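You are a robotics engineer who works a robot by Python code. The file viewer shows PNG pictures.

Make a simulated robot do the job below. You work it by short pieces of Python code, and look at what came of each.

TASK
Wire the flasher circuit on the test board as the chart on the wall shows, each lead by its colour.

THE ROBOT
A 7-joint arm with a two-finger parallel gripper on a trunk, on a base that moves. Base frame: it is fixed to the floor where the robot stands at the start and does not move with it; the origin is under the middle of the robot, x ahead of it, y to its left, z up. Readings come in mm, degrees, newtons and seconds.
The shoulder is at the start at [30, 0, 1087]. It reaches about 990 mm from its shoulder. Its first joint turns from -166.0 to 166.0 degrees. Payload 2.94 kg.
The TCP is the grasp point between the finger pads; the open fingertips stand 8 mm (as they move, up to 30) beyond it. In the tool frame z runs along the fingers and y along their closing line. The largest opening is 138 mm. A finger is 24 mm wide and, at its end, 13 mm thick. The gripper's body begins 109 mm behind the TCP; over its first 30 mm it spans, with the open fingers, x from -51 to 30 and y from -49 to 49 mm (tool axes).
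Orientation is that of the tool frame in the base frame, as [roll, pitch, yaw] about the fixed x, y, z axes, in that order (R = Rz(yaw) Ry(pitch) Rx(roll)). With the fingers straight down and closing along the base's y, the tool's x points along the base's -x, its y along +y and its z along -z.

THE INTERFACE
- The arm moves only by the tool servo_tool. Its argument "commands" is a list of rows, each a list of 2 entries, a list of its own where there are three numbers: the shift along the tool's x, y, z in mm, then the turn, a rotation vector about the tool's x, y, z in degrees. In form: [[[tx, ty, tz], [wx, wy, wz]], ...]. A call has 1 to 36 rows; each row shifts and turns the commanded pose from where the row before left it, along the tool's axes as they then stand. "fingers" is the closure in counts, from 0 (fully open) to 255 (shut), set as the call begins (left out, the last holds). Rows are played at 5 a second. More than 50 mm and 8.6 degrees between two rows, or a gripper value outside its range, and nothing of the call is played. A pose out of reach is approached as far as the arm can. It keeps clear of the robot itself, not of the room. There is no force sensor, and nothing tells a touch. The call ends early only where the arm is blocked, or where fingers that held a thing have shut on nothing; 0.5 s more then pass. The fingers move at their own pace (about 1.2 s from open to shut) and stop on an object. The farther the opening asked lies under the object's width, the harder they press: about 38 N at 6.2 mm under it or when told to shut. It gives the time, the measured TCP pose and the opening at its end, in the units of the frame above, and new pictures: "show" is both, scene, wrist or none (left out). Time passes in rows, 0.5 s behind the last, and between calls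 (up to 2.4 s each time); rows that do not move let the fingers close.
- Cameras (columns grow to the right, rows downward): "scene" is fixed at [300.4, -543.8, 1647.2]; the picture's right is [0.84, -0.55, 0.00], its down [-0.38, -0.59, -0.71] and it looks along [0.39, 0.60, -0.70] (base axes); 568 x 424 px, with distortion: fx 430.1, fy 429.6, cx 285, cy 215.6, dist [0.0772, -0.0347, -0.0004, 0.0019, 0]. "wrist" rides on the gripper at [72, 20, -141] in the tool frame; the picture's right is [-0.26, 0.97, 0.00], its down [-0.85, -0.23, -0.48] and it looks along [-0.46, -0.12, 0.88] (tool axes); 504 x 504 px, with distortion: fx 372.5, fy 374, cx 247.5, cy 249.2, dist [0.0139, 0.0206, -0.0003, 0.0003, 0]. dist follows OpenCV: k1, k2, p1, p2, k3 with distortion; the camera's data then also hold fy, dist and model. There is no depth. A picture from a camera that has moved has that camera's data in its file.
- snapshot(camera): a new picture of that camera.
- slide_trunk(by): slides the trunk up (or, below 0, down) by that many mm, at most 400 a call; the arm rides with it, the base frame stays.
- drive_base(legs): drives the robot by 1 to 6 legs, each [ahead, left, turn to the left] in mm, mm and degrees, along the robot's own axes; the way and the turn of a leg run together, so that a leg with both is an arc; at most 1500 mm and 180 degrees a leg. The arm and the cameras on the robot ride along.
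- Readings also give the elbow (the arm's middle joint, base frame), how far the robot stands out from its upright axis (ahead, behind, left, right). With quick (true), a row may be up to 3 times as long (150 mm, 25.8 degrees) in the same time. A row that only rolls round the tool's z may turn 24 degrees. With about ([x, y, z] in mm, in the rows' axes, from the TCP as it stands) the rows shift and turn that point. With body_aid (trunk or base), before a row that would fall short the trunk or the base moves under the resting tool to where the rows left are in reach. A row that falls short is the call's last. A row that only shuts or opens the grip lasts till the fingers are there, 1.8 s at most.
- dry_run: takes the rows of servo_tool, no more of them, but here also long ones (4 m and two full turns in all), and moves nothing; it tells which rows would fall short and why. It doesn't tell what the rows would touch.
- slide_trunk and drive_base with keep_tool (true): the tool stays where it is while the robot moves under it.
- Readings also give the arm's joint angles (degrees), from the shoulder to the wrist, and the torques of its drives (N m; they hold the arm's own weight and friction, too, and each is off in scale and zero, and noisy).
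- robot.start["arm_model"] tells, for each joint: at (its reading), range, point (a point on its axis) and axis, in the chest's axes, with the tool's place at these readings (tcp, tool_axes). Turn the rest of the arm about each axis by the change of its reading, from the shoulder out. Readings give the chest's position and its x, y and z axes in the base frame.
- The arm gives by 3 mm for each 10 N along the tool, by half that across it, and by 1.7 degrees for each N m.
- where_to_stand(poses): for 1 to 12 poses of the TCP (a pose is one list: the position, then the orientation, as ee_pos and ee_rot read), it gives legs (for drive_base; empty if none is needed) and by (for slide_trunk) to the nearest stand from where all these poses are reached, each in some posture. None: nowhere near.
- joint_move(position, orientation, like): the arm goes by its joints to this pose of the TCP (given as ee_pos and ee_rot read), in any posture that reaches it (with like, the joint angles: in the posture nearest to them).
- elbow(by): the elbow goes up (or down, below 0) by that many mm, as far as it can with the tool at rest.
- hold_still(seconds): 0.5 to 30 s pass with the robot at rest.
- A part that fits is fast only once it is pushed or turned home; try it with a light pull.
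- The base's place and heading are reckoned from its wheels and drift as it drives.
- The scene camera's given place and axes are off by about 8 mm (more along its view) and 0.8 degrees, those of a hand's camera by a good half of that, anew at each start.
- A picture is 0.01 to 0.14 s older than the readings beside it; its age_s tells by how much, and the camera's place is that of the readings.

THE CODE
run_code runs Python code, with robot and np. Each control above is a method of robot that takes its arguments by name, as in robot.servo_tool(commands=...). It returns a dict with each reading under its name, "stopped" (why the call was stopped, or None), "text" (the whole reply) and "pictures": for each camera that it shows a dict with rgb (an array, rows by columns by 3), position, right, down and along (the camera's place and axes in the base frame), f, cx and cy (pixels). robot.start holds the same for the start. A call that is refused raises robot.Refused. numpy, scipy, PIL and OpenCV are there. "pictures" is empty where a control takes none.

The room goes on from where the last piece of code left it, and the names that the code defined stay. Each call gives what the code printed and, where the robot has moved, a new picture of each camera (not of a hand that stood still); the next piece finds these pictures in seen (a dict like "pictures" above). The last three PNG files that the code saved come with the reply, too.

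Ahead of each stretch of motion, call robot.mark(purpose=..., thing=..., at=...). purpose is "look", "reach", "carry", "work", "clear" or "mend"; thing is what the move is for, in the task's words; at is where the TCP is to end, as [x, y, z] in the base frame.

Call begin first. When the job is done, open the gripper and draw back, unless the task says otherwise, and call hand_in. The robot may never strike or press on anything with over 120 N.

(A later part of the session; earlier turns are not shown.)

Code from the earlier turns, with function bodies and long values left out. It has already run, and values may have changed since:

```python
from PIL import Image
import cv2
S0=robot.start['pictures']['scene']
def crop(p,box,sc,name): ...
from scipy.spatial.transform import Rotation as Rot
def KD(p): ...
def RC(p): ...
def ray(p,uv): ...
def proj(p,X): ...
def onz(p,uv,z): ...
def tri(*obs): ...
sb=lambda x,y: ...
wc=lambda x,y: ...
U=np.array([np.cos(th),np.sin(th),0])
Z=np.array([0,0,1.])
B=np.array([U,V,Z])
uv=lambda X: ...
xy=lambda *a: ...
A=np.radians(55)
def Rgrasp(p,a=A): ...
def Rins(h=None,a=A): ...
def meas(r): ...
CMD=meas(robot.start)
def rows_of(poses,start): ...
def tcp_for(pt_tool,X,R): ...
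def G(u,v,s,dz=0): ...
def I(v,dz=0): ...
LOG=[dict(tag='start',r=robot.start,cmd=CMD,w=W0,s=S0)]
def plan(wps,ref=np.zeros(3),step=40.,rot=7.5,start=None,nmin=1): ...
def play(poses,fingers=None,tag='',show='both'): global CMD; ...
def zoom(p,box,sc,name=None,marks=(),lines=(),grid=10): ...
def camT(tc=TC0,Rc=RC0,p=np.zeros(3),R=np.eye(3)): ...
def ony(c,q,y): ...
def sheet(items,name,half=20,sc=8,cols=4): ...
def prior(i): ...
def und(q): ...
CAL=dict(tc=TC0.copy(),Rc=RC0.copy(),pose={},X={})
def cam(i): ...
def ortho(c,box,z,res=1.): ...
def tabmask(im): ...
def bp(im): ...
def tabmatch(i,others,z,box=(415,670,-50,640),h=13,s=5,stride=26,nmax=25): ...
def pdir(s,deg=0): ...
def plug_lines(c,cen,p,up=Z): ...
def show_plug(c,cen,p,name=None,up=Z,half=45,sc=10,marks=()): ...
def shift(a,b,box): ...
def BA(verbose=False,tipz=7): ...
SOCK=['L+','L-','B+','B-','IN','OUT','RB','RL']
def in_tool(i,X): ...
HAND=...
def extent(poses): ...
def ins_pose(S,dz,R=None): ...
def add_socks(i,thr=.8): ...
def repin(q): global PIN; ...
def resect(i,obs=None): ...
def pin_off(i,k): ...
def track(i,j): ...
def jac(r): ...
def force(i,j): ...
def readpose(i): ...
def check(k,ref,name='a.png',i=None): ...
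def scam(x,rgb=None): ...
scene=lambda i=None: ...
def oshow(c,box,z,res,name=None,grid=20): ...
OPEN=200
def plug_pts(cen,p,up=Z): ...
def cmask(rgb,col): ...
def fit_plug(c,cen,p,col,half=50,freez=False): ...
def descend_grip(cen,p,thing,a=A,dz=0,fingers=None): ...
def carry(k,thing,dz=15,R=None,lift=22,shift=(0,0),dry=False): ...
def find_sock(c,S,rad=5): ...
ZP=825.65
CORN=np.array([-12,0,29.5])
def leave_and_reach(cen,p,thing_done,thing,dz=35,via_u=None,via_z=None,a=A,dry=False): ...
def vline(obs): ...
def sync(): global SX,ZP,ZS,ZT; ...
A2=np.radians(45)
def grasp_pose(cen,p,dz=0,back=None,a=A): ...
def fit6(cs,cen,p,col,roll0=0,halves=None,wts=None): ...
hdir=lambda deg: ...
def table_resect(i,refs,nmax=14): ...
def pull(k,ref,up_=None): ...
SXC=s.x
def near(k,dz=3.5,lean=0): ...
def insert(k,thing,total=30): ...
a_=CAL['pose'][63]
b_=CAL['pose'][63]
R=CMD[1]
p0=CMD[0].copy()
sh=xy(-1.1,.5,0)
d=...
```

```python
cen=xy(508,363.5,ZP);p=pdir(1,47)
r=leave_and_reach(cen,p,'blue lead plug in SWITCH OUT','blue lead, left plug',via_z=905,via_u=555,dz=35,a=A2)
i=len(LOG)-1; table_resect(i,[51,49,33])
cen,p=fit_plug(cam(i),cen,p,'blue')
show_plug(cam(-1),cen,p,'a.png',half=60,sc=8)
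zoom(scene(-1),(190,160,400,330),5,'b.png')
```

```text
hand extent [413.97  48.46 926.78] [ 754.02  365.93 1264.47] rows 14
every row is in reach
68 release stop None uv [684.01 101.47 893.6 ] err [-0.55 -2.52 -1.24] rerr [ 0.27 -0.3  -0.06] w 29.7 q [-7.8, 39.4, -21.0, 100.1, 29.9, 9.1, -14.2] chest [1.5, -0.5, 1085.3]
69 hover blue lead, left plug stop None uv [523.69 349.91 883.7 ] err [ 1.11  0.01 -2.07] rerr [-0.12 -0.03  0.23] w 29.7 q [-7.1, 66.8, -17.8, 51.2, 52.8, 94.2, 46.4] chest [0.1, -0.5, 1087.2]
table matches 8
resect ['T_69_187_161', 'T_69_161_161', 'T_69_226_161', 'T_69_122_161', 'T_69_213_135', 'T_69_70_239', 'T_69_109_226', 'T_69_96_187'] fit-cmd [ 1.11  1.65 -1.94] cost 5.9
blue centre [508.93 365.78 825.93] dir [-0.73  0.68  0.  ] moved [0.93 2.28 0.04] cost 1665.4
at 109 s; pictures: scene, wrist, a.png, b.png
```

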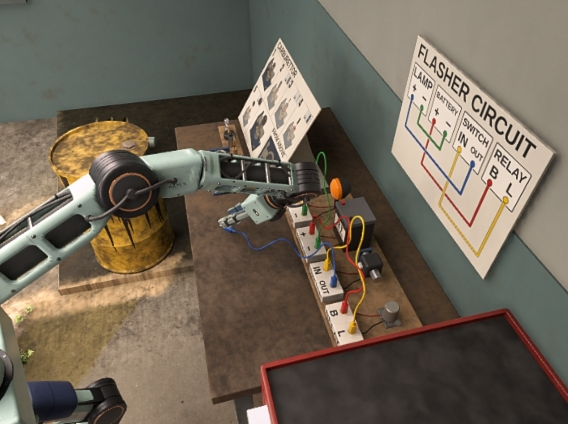

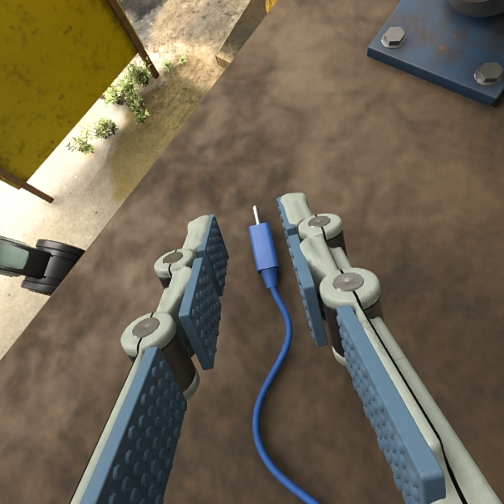

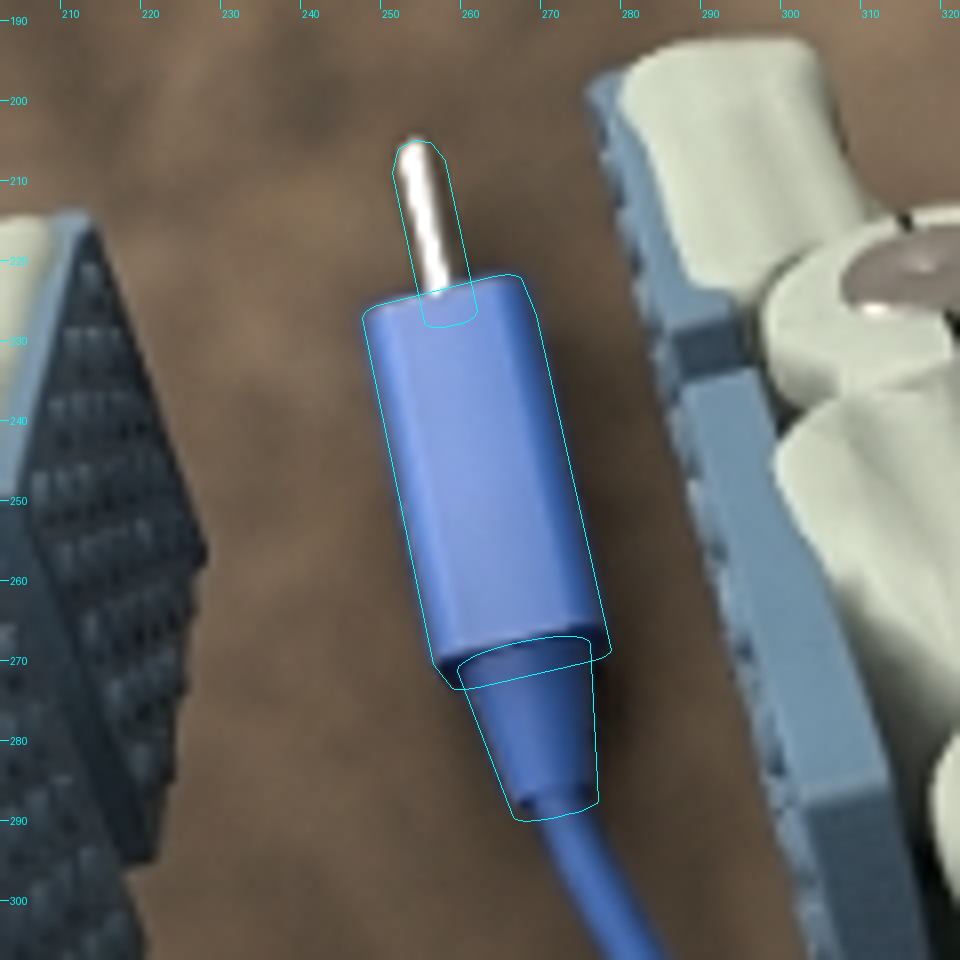

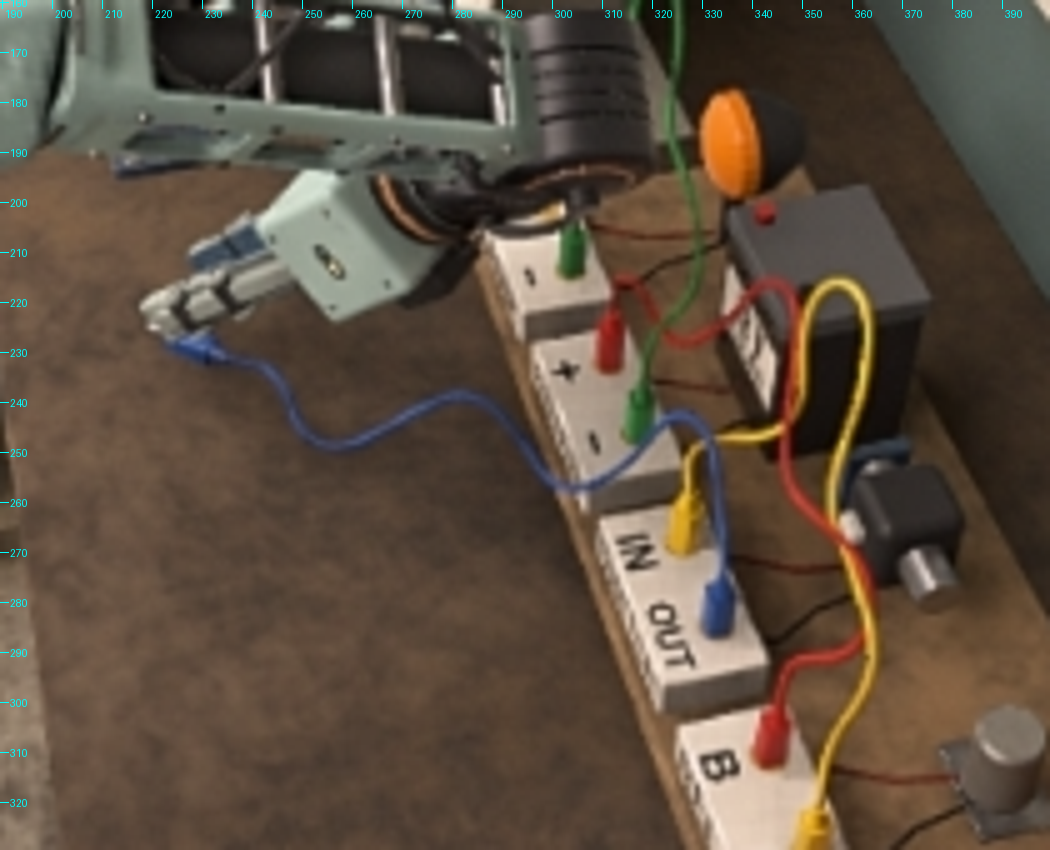

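```python
r=descend_grip(cen,p,'blue lead, left plug',a=A2)
table_resect(len(LOG)-1,[69,51,49])
```

```text
70 at blue lead, left plug stop None uv [522.46 349.18 850.2 ] err [ 0.04 -1.37 -2.22] rerr [ 0.17 -0.02  0.18] w 29.7 q [-7.7, 69.9, -19.5, 51.3, 54.8, 92.5, 44.0] chest [0.2, -0.5, 1087.7]
71 grip blue lead, left plug stop None uv [522.43 349.27 850.2 ] err [ 0.01 -1.27 -2.22] rerr [ 0.17 -0.02  0.18] w 11.7 q [-7.7, 69.8, -19.4, 51.3, 54.8, 92.5, 44.0] chest [0.3, -0.5, 1087.7]
table matches 14
resect ['T_71_187_161', 'T_71_161_161', 'T_71_135_161', 'T_71_226_239', 'T_71_226_213', 'T_71_226_174', 'T_71_200_226', 'T_71_200_200', 'T_71_226_343', 'T_71_174_213', 'T_71_148_213', 'T_71_174_187', 'T_71_226_369', 'T_71_213_304'] fit-cmd [ 0.78 -0.04 -2.07] cost 12.3
at 111 s; pictures: scene, wrist, a.png
```

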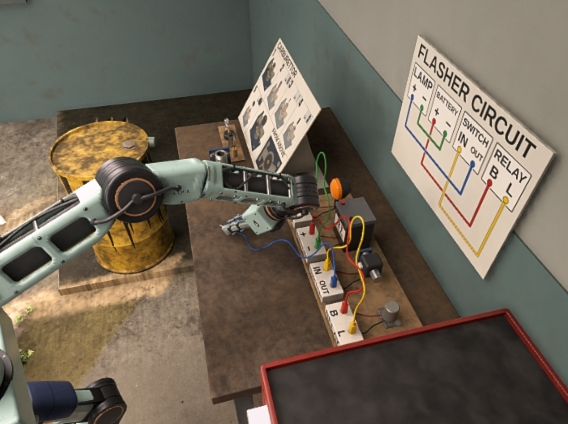

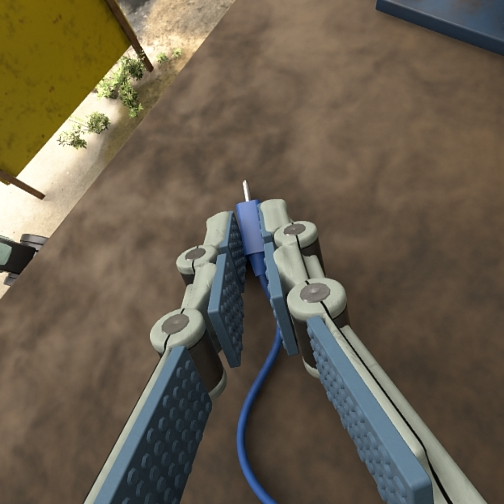

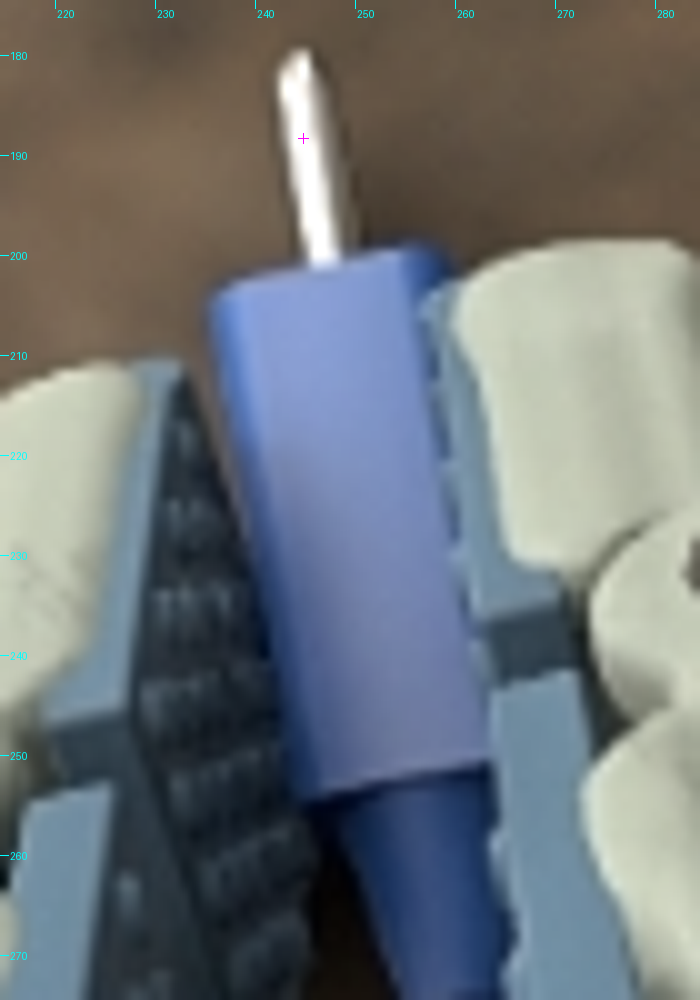

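```python
PIN=in_tool(71,onz(cam(71),(244.7,179.2),ZP+.5)); print('PIN',PIN)
RI=Rins(hdir(0),A2); ax=np.cross(RI[:,1],-Z); RI=Rot.from_rotvec(ax/np.linalg.norm(ax)*2,degrees=True).as_matrix()@RI
ps=carry('L+','',dz=14,R=RI,lift=30,shift=(-8,0),dry=True)
P=np.vstack([(a_+HAND@b.T)@B.T for a_,b in ps]); vmax=P[P[:,0]>610][:,1].max(); print('max v beyond u 610',vmax)
assert vmax<448
carry('L+','blue lead plug to LAMP +',dz=14,R=RI,lift=30,shift=(-8,0))
track(72,52); pin_off(72,'L+')
```

```text
PIN [17.08  1.46 50.87]
hand extent [416.62 130.43 917.98] [ 757.02  448.28 1284.96] rows 14
every row is in reach
[[491.31 385.19 853.07]
 [499.25 385.37 870.29]
 [508.49 385.36 881.31]
 [518.93 385.33 890.03]
 [530.6  385.29 896.59]
 [543.51 385.24 901.1 ]
 [557.7  385.19 903.72]
 [573.17 385.12 904.56]
 [591.18 385.01 903.56]
 [612.58 384.83 900.56]
 [636.86 384.59 895.58]
 [663.51 384.31 888.64]
 [692.03 384.   879.74]
 [706.82 383.84 874.56]]
max v beyond u 610 436.977871329472
hand extent [416.62 130.43 917.98] [ 757.02  448.28 1284.96] rows 14
every row is in reach
72 over L+ stop None uv [683.48 384.12 923.3 ] err [0.55 0.06 0.67] rerr [ 0.24 -0.23 -0.01] w 11.7 q [-48.0, 59.8, -48.3, 76.9, 17.5, 21.6, 34.5] chest [0.2, -0.4, 1087.5]
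72 [('L+', [240.6, 155.4], 0.89)]
resect ['L+'] fit-cmd [ 0.04 -0.14 -0.43] cost 0.5
pin - socket [ 0.19 -0.07 13.65]
track n 3 fit-cmd [ 0.56 -0.25 -0.81] cost 2.3
pin - socket [ 0.73 -0.14 13.31]
at 114 s; pictures: scene, wrist, a.png, b.png
```

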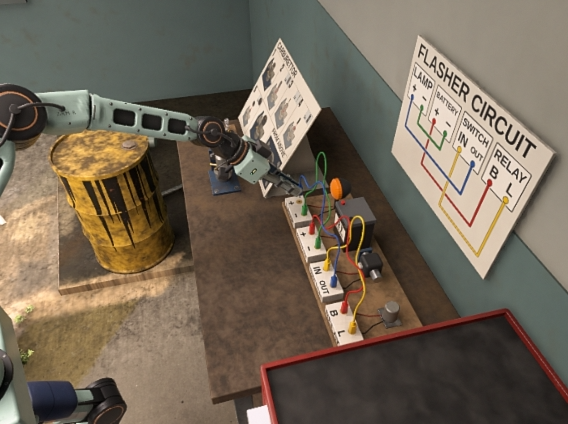

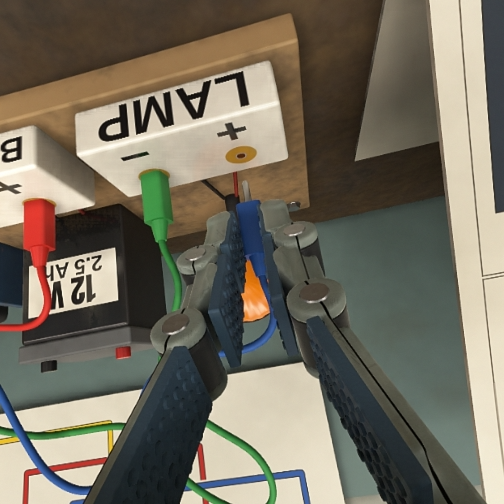

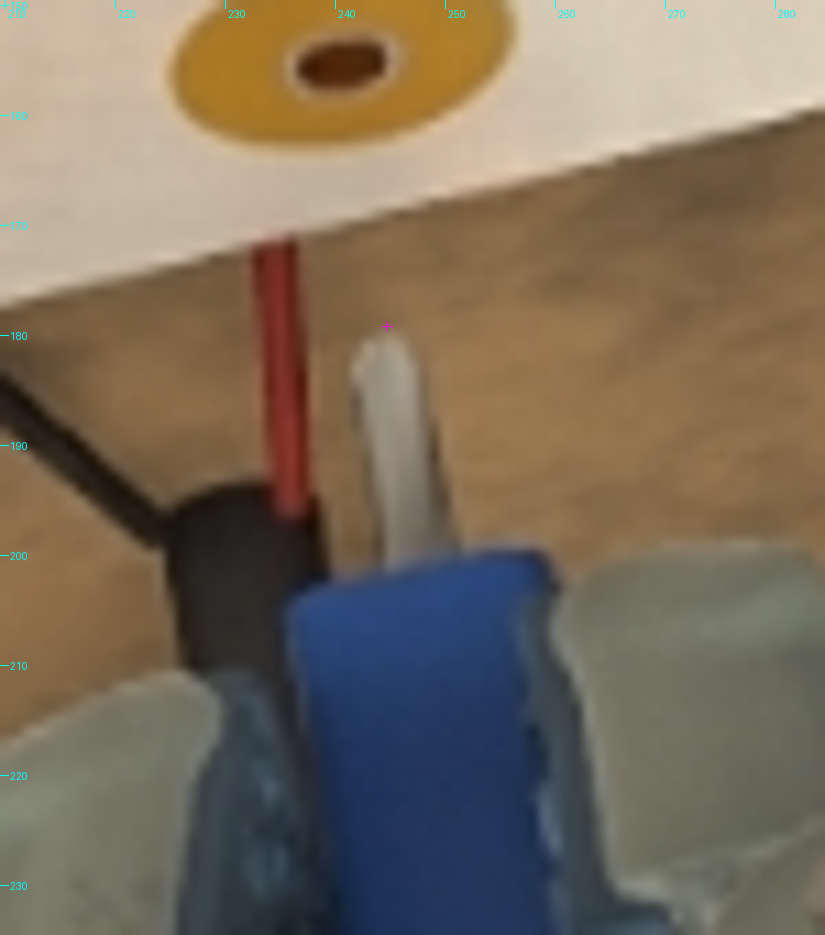

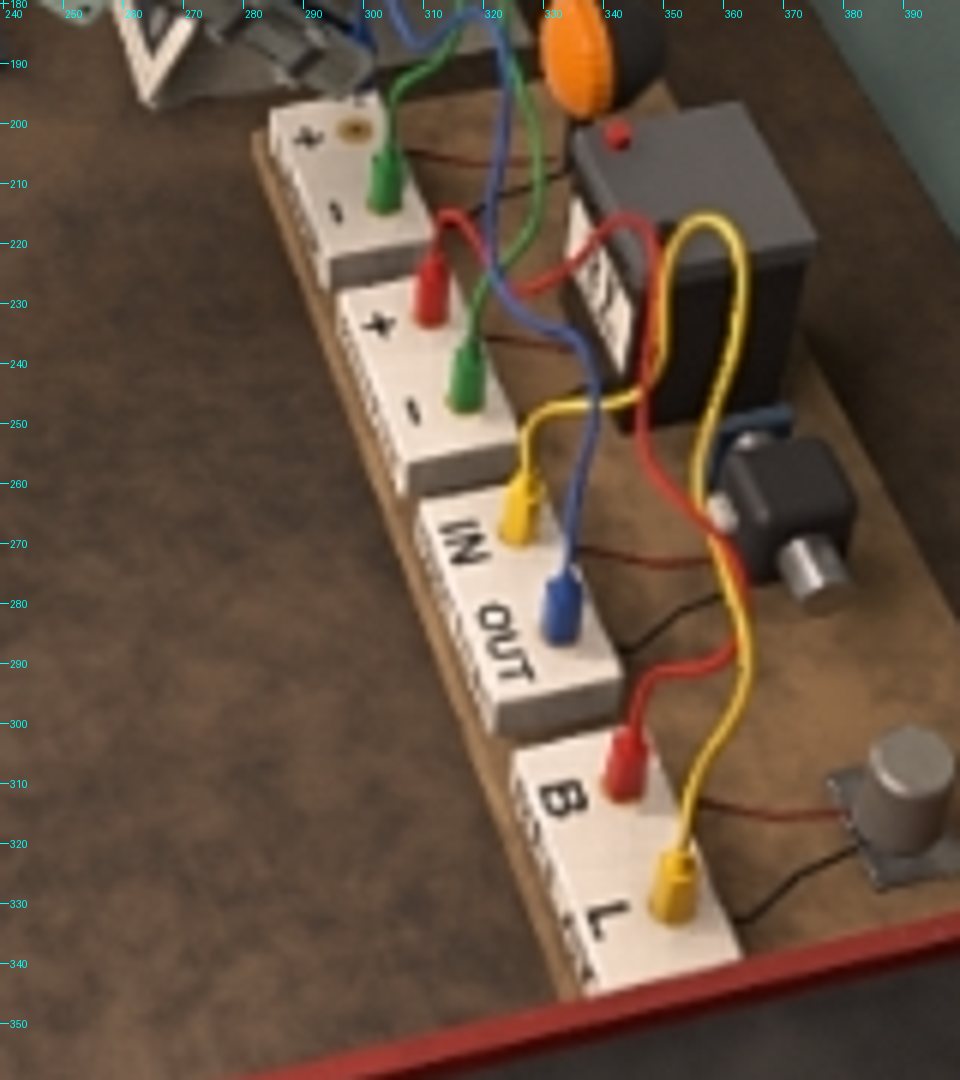

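```python
PIN=PIN+np.array([.13,0,-.4]); repin((244.6,179.5))
d=near('L+',1.8)
track(73,53); d=pin_off(73,'L+')
```

```text
PIN [17.08  1.41 50.43]
pin - socket [ 0.41 -0.18 13.62]
73 near L+ stop None uv [684.08 384.21 909.3 ] err [ 1.56 -0.03 -1.51] rerr [ 0.16 -0.13 -0.08] w 11.7 q [-47.8, 60.9, -47.9, 76.9, 17.7, 20.8, 34.9] chest [0.5, -0.4, 1087.5]
73 [('L+', [244.7, 176.7], 0.87)]
resect ['L+'] fit-cmd [ 0.57 -0.46 -1.01] cost 0.7
pin - socket [-0.03 -0.3   1.53]
track n 3 fit-cmd [ 0.9  -0.58 -1.29] cost 2.8
pin - socket [ 0.45 -0.36  1.27]
at 115 s; pictures: scene, wrist, c.png
```

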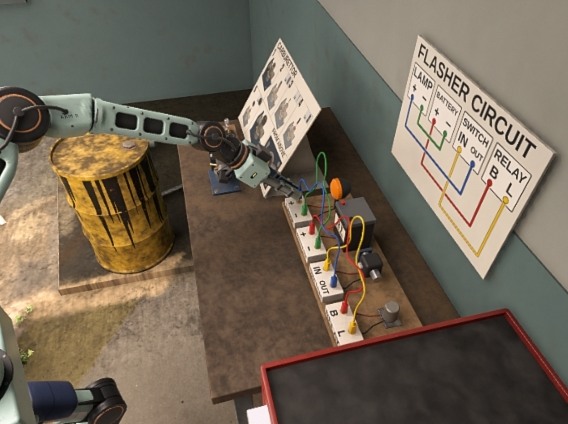

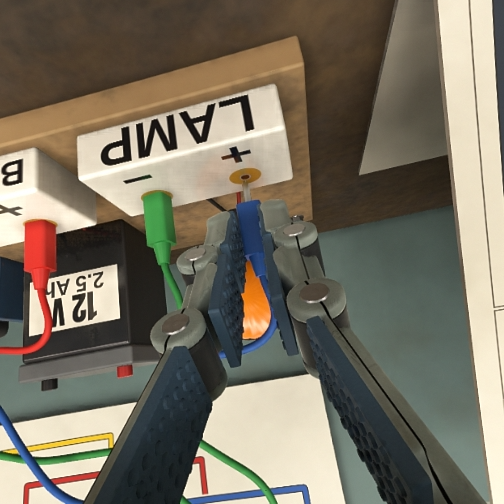

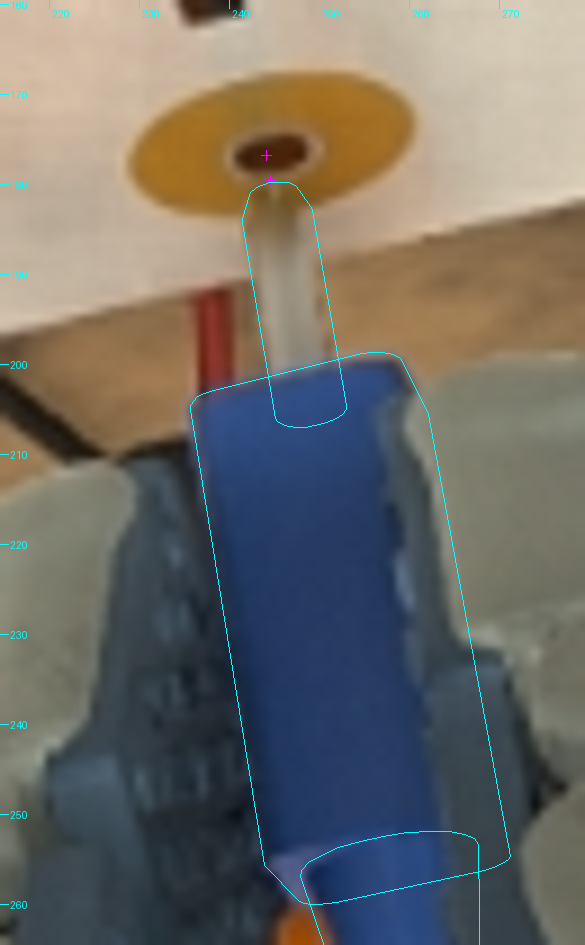

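```python
insert('L+','blue lead plug into LAMP +',total=31.5)
```

```text
pin - socket [ 0.45 -0.36  1.27]
74 enter L+ stop None uv [682.68 384.59 902.8 ] err [ 0.62 -0.02  1.27] rerr [ 0.31 -0.43 -0.14] w 11.7 q [-47.8, 61.4, -47.6, 77.3, 17.9, 19.6, 35.2] chest [-0.1, -0.4, 1087.5]
track n 5 fit-cmd [ 0.9  -0.43  1.45] cost 1.8
pin - socket [ 0.11  0.33 -5.14]
force on hand [-0.3   0.76  3.69] robot [1.6, 3.1, -0.1]
75 home L+ stop None uv [681.95 384.87 893.3 ] err [-0.11  0.26 15.27] rerr [ 0.56 -1.72 -0.22] w 11.7 q [-48.4, 63.4, -48.1, 77.6, 18.3, 17.4, 36.6] chest [-2.4, -0.5, 1087.0]
track n 3 fit-cmd [ 0.76  0.   14.65] cost 1.4
pin - socket [  1.04   0.91 -14.88]
force on hand [-6.   -2.08 24.29] robot [1.6, 3.1, -0.1]
76 pull L+ stop None uv [684.61 384.19 893.6 ] err [ 2.55 -0.42 -3.08] rerr [ 0.17 -0.23 -0.28] w 11.7 q [-47.6, 62.3, -47.4, 76.8, 18.0, 19.4, 35.6] chest [1.0, -0.2, 1086.4]
track n 3 fit-cmd [ 1.73  0.21 -3.34] cost 1.1
pin - socket [  0.75   0.82 -14.87]
force on hand [ 1.38  0.12 -2.37] robot [1.7, 3.1, -0.1]
at 118 s; pictures: scene, wrist, a.png, b.png, c.png
```

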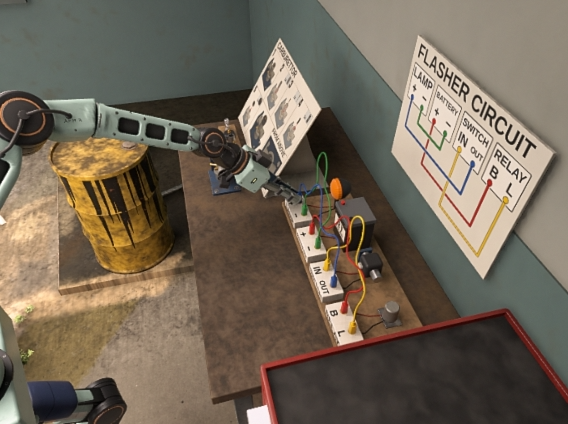

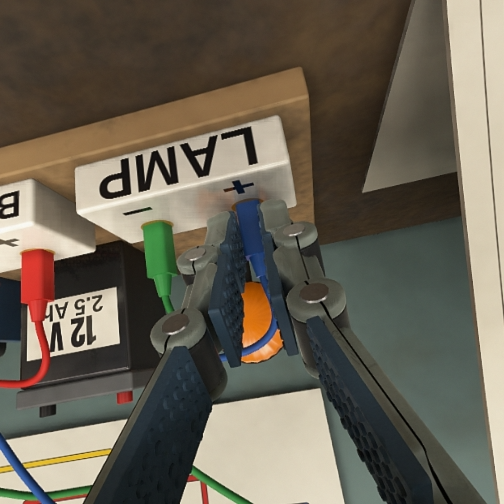

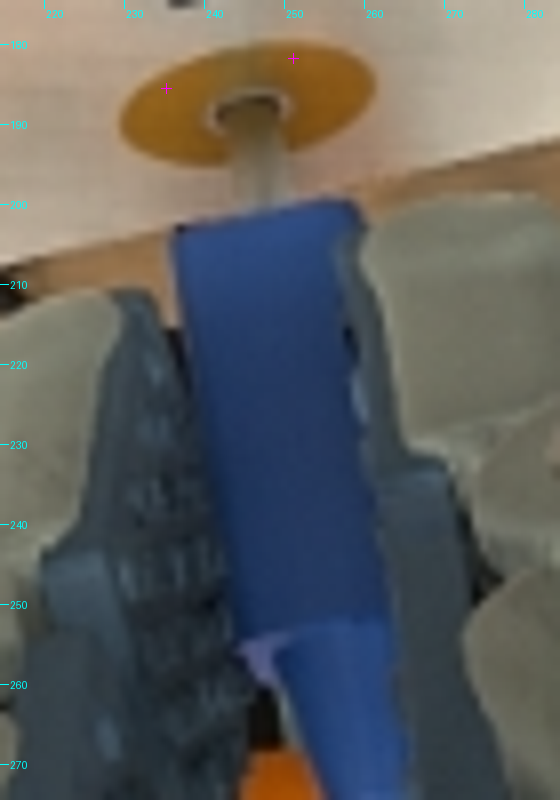

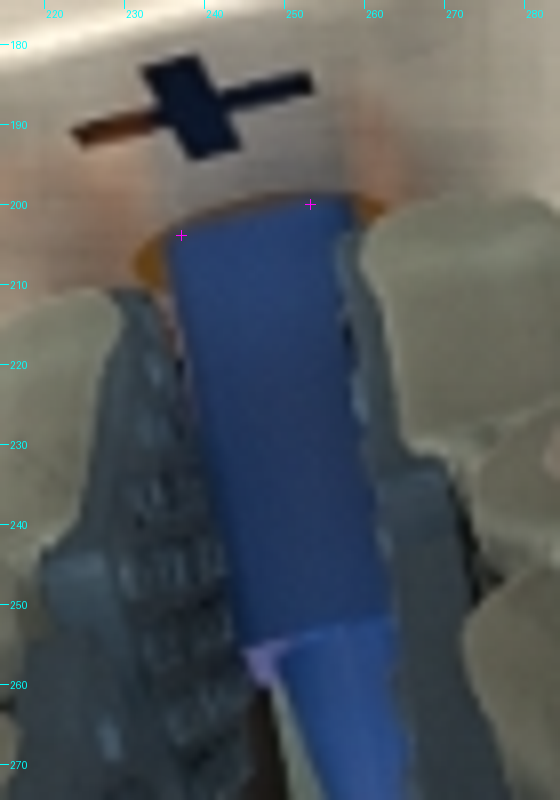

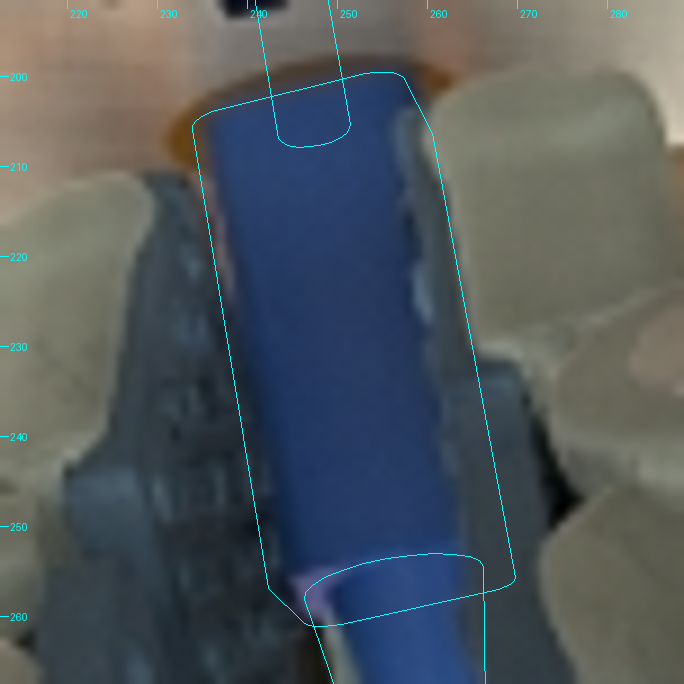

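```python
p0,R0=CMD; rel=(p0-2.3*Z,R0); back=(rel[0]+xy(-42,0,22),R0); end=(rel[0]+xy(-170,-50,130),Rins(hdir(-10),A))
ps=plan([back,end],CORN,start=rel); extent(ps); print(robot.dry_run(commands=rows_of([rel]+ps,CMD))['text'])
robot.mark(purpose='clear',thing='blue lead plug in LAMP +',at=end[0].tolist())
r=play([rel],fingers=OPEN,tag='release'); assert r['width']>20
k=next(n for n,(a_,b_) in enumerate(ps) if uv(a_)[0]<610)+1
r=play(ps[:k],tag='back',show='none'); r=play(ps[k:],fingers=0,tag='clear')
r=robot.hold_still(seconds=2); print(r['width'])
sfin=scam(SXC,robot.snapshot(camera='scene')['pictures']['scene']['rgb'])
L=[]
for k in SOCK:
    P=plug_pts(CAL['X'][k]+13*Z,-Z,-U)[0]; h=cv2.convexHull(proj(sfin,P).astype(np.float32))[:,0]; L+=[(h[i-1],h[i]) for i in range(len(h))]
zoom(sfin,(270,145,405,350),6,'a.png',lines=L)
Image.fromarray(np.clip(np.abs(sfin['rgb'].astype(int)-S0['rgb'].astype(int))*3,0,255).astype(np.uint8)).resize((1136,848)).save('b.png')
zoom(robot.snapshot(camera='wrist')['pictures']['wrist'],(0,0,504,504),2,'c.png',grid=0)
```

```text
hand extent [277.39 289.95 927.48] [ 620.79  452.62 1318.06] rows 6
every row is in reach
77 release stop None uv [683.41 383.99 894.6 ] err [ 1.35 -0.61  0.22] rerr [ 0.24 -0.13 -0.11] w 29.4 q [-47.6, 62.2, -47.3, 77.1, 18.0, 19.3, 35.6] chest [0.6, -0.2, 1086.8]
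78 back stop None uv [590.16 378.08 948.9 ] err [ 0.57  0.05 -3.38] rerr [ 0.24 -0.03  0.34] w 29.4 q [-61.5, 50.8, -54.1, 91.6, 16.3, 24.5, 39.2] chest [1.0, -0.2, 1086.7]
79 clear stop None uv [ 511.54  334.06 1022.9 ] err [-0.52 -0.54 -1.48] rerr [ 0.16 -0.03 -0.03] w 138.2 q [-74.8, 39.0, -66.0, 100.4, 14.3, 37.2, 41.7] chest [0.6, -0.2, 1086.8]
138.2
at 123 s; pictures: scene, wrist, a.png, b.png, c.png
```

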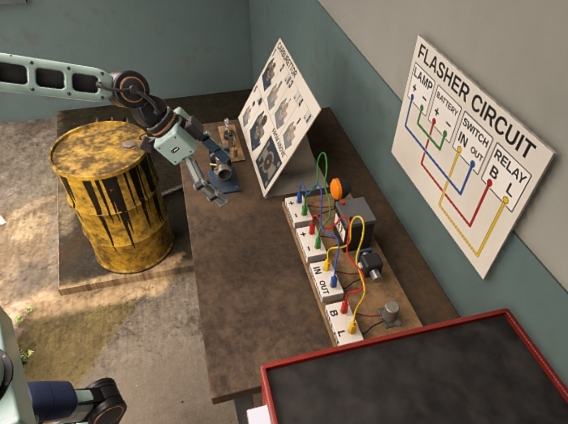

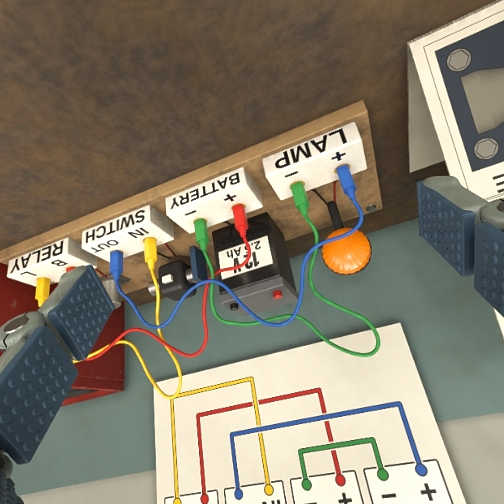

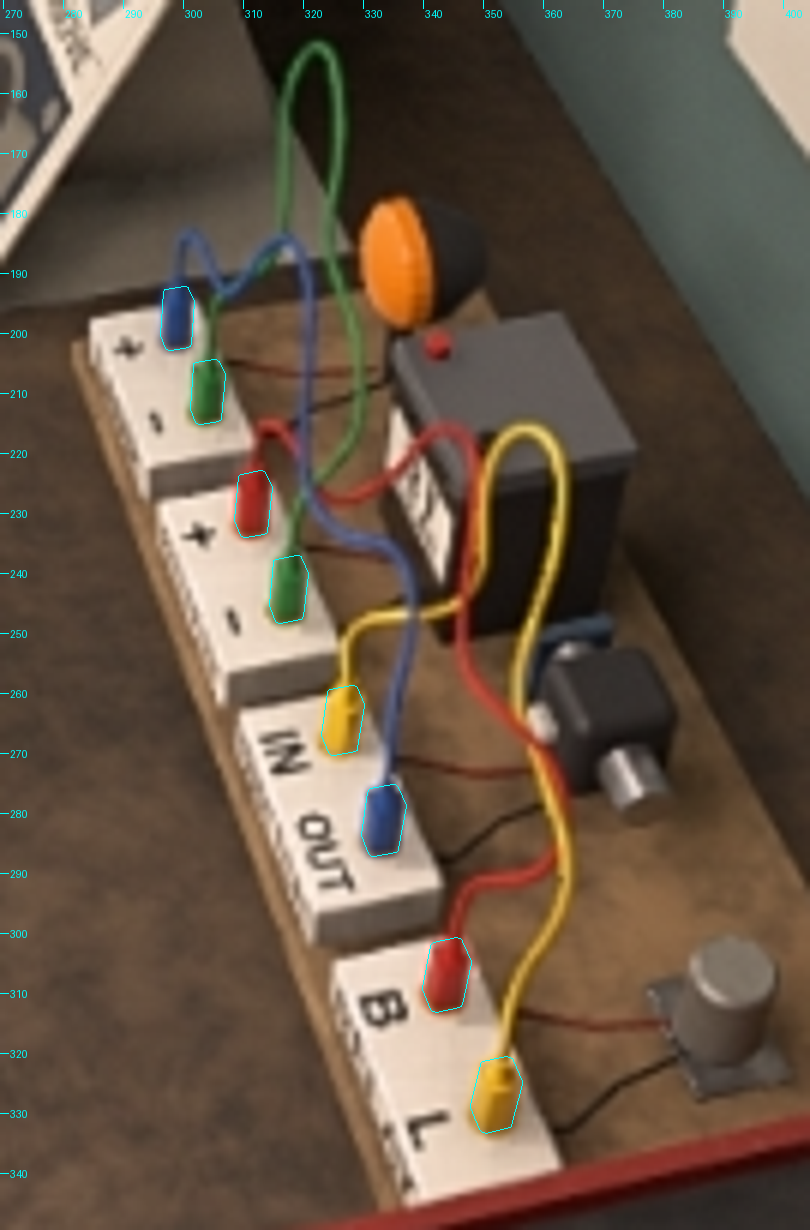

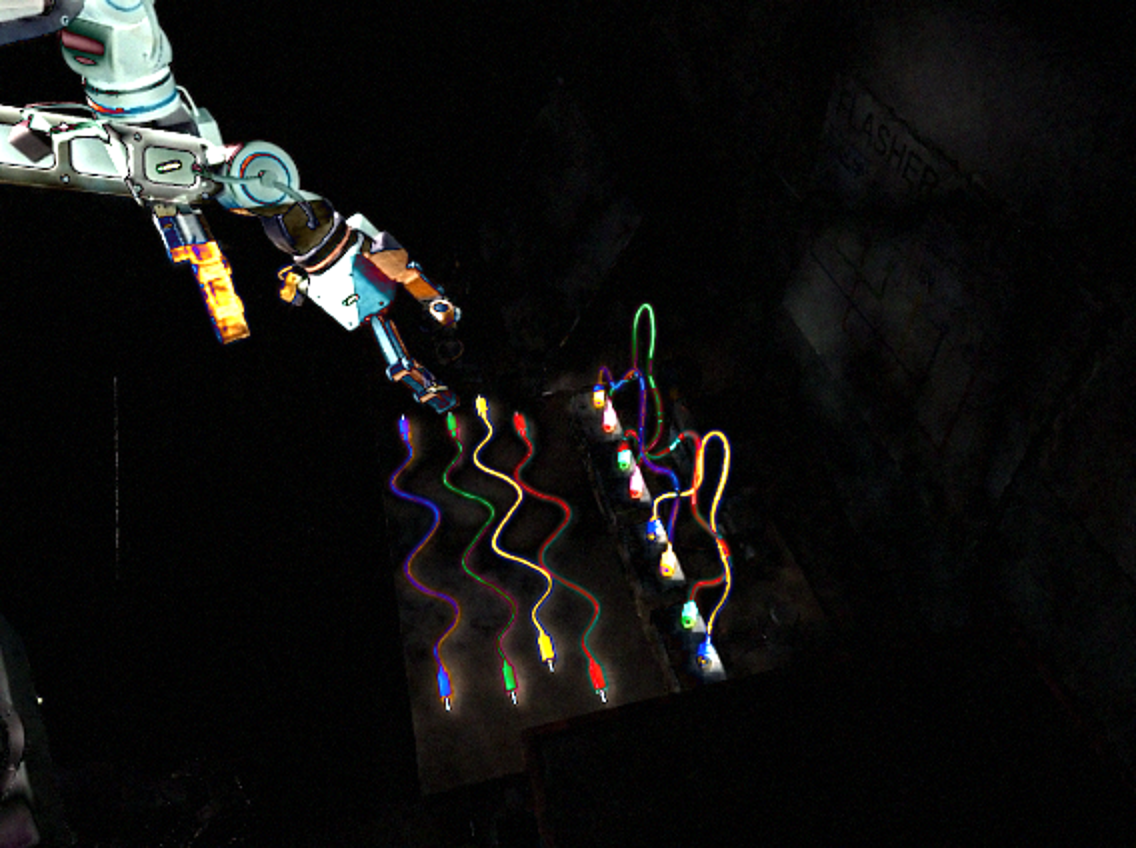

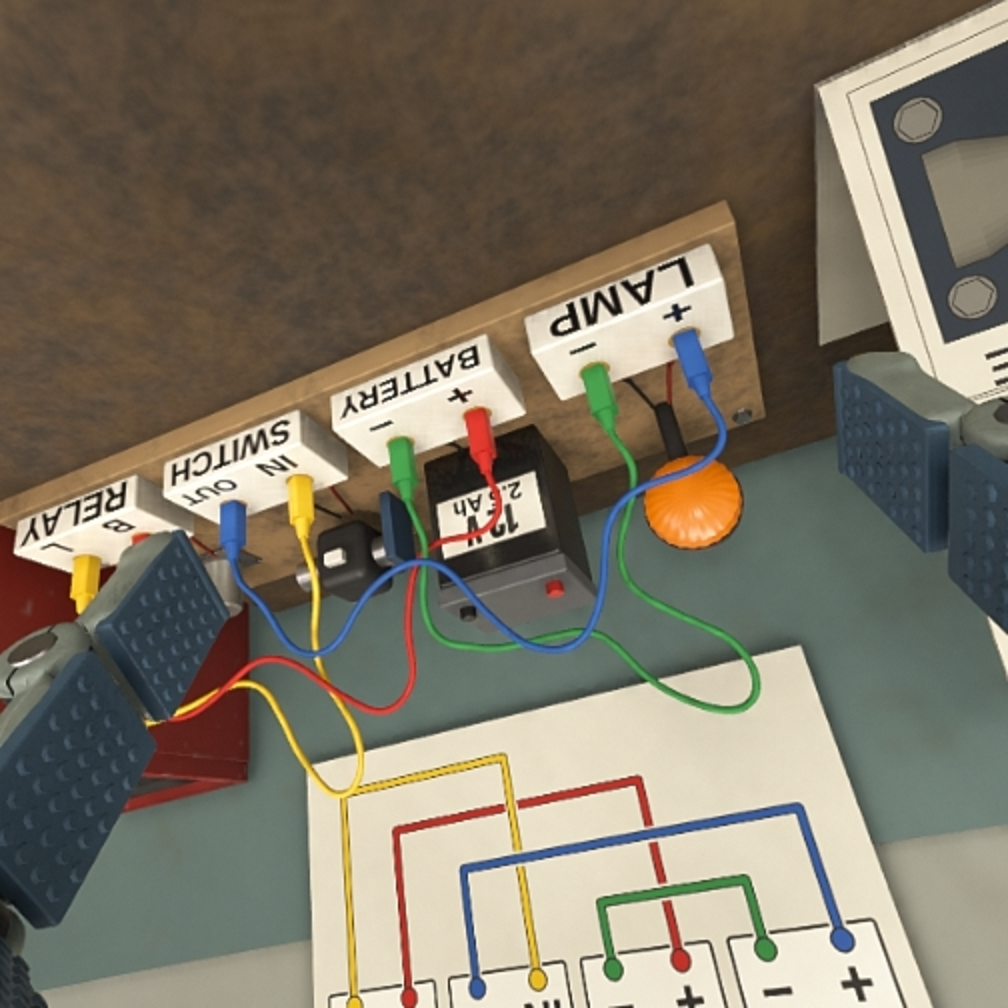

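Request:
hand_in()

```text
Handed in.
```

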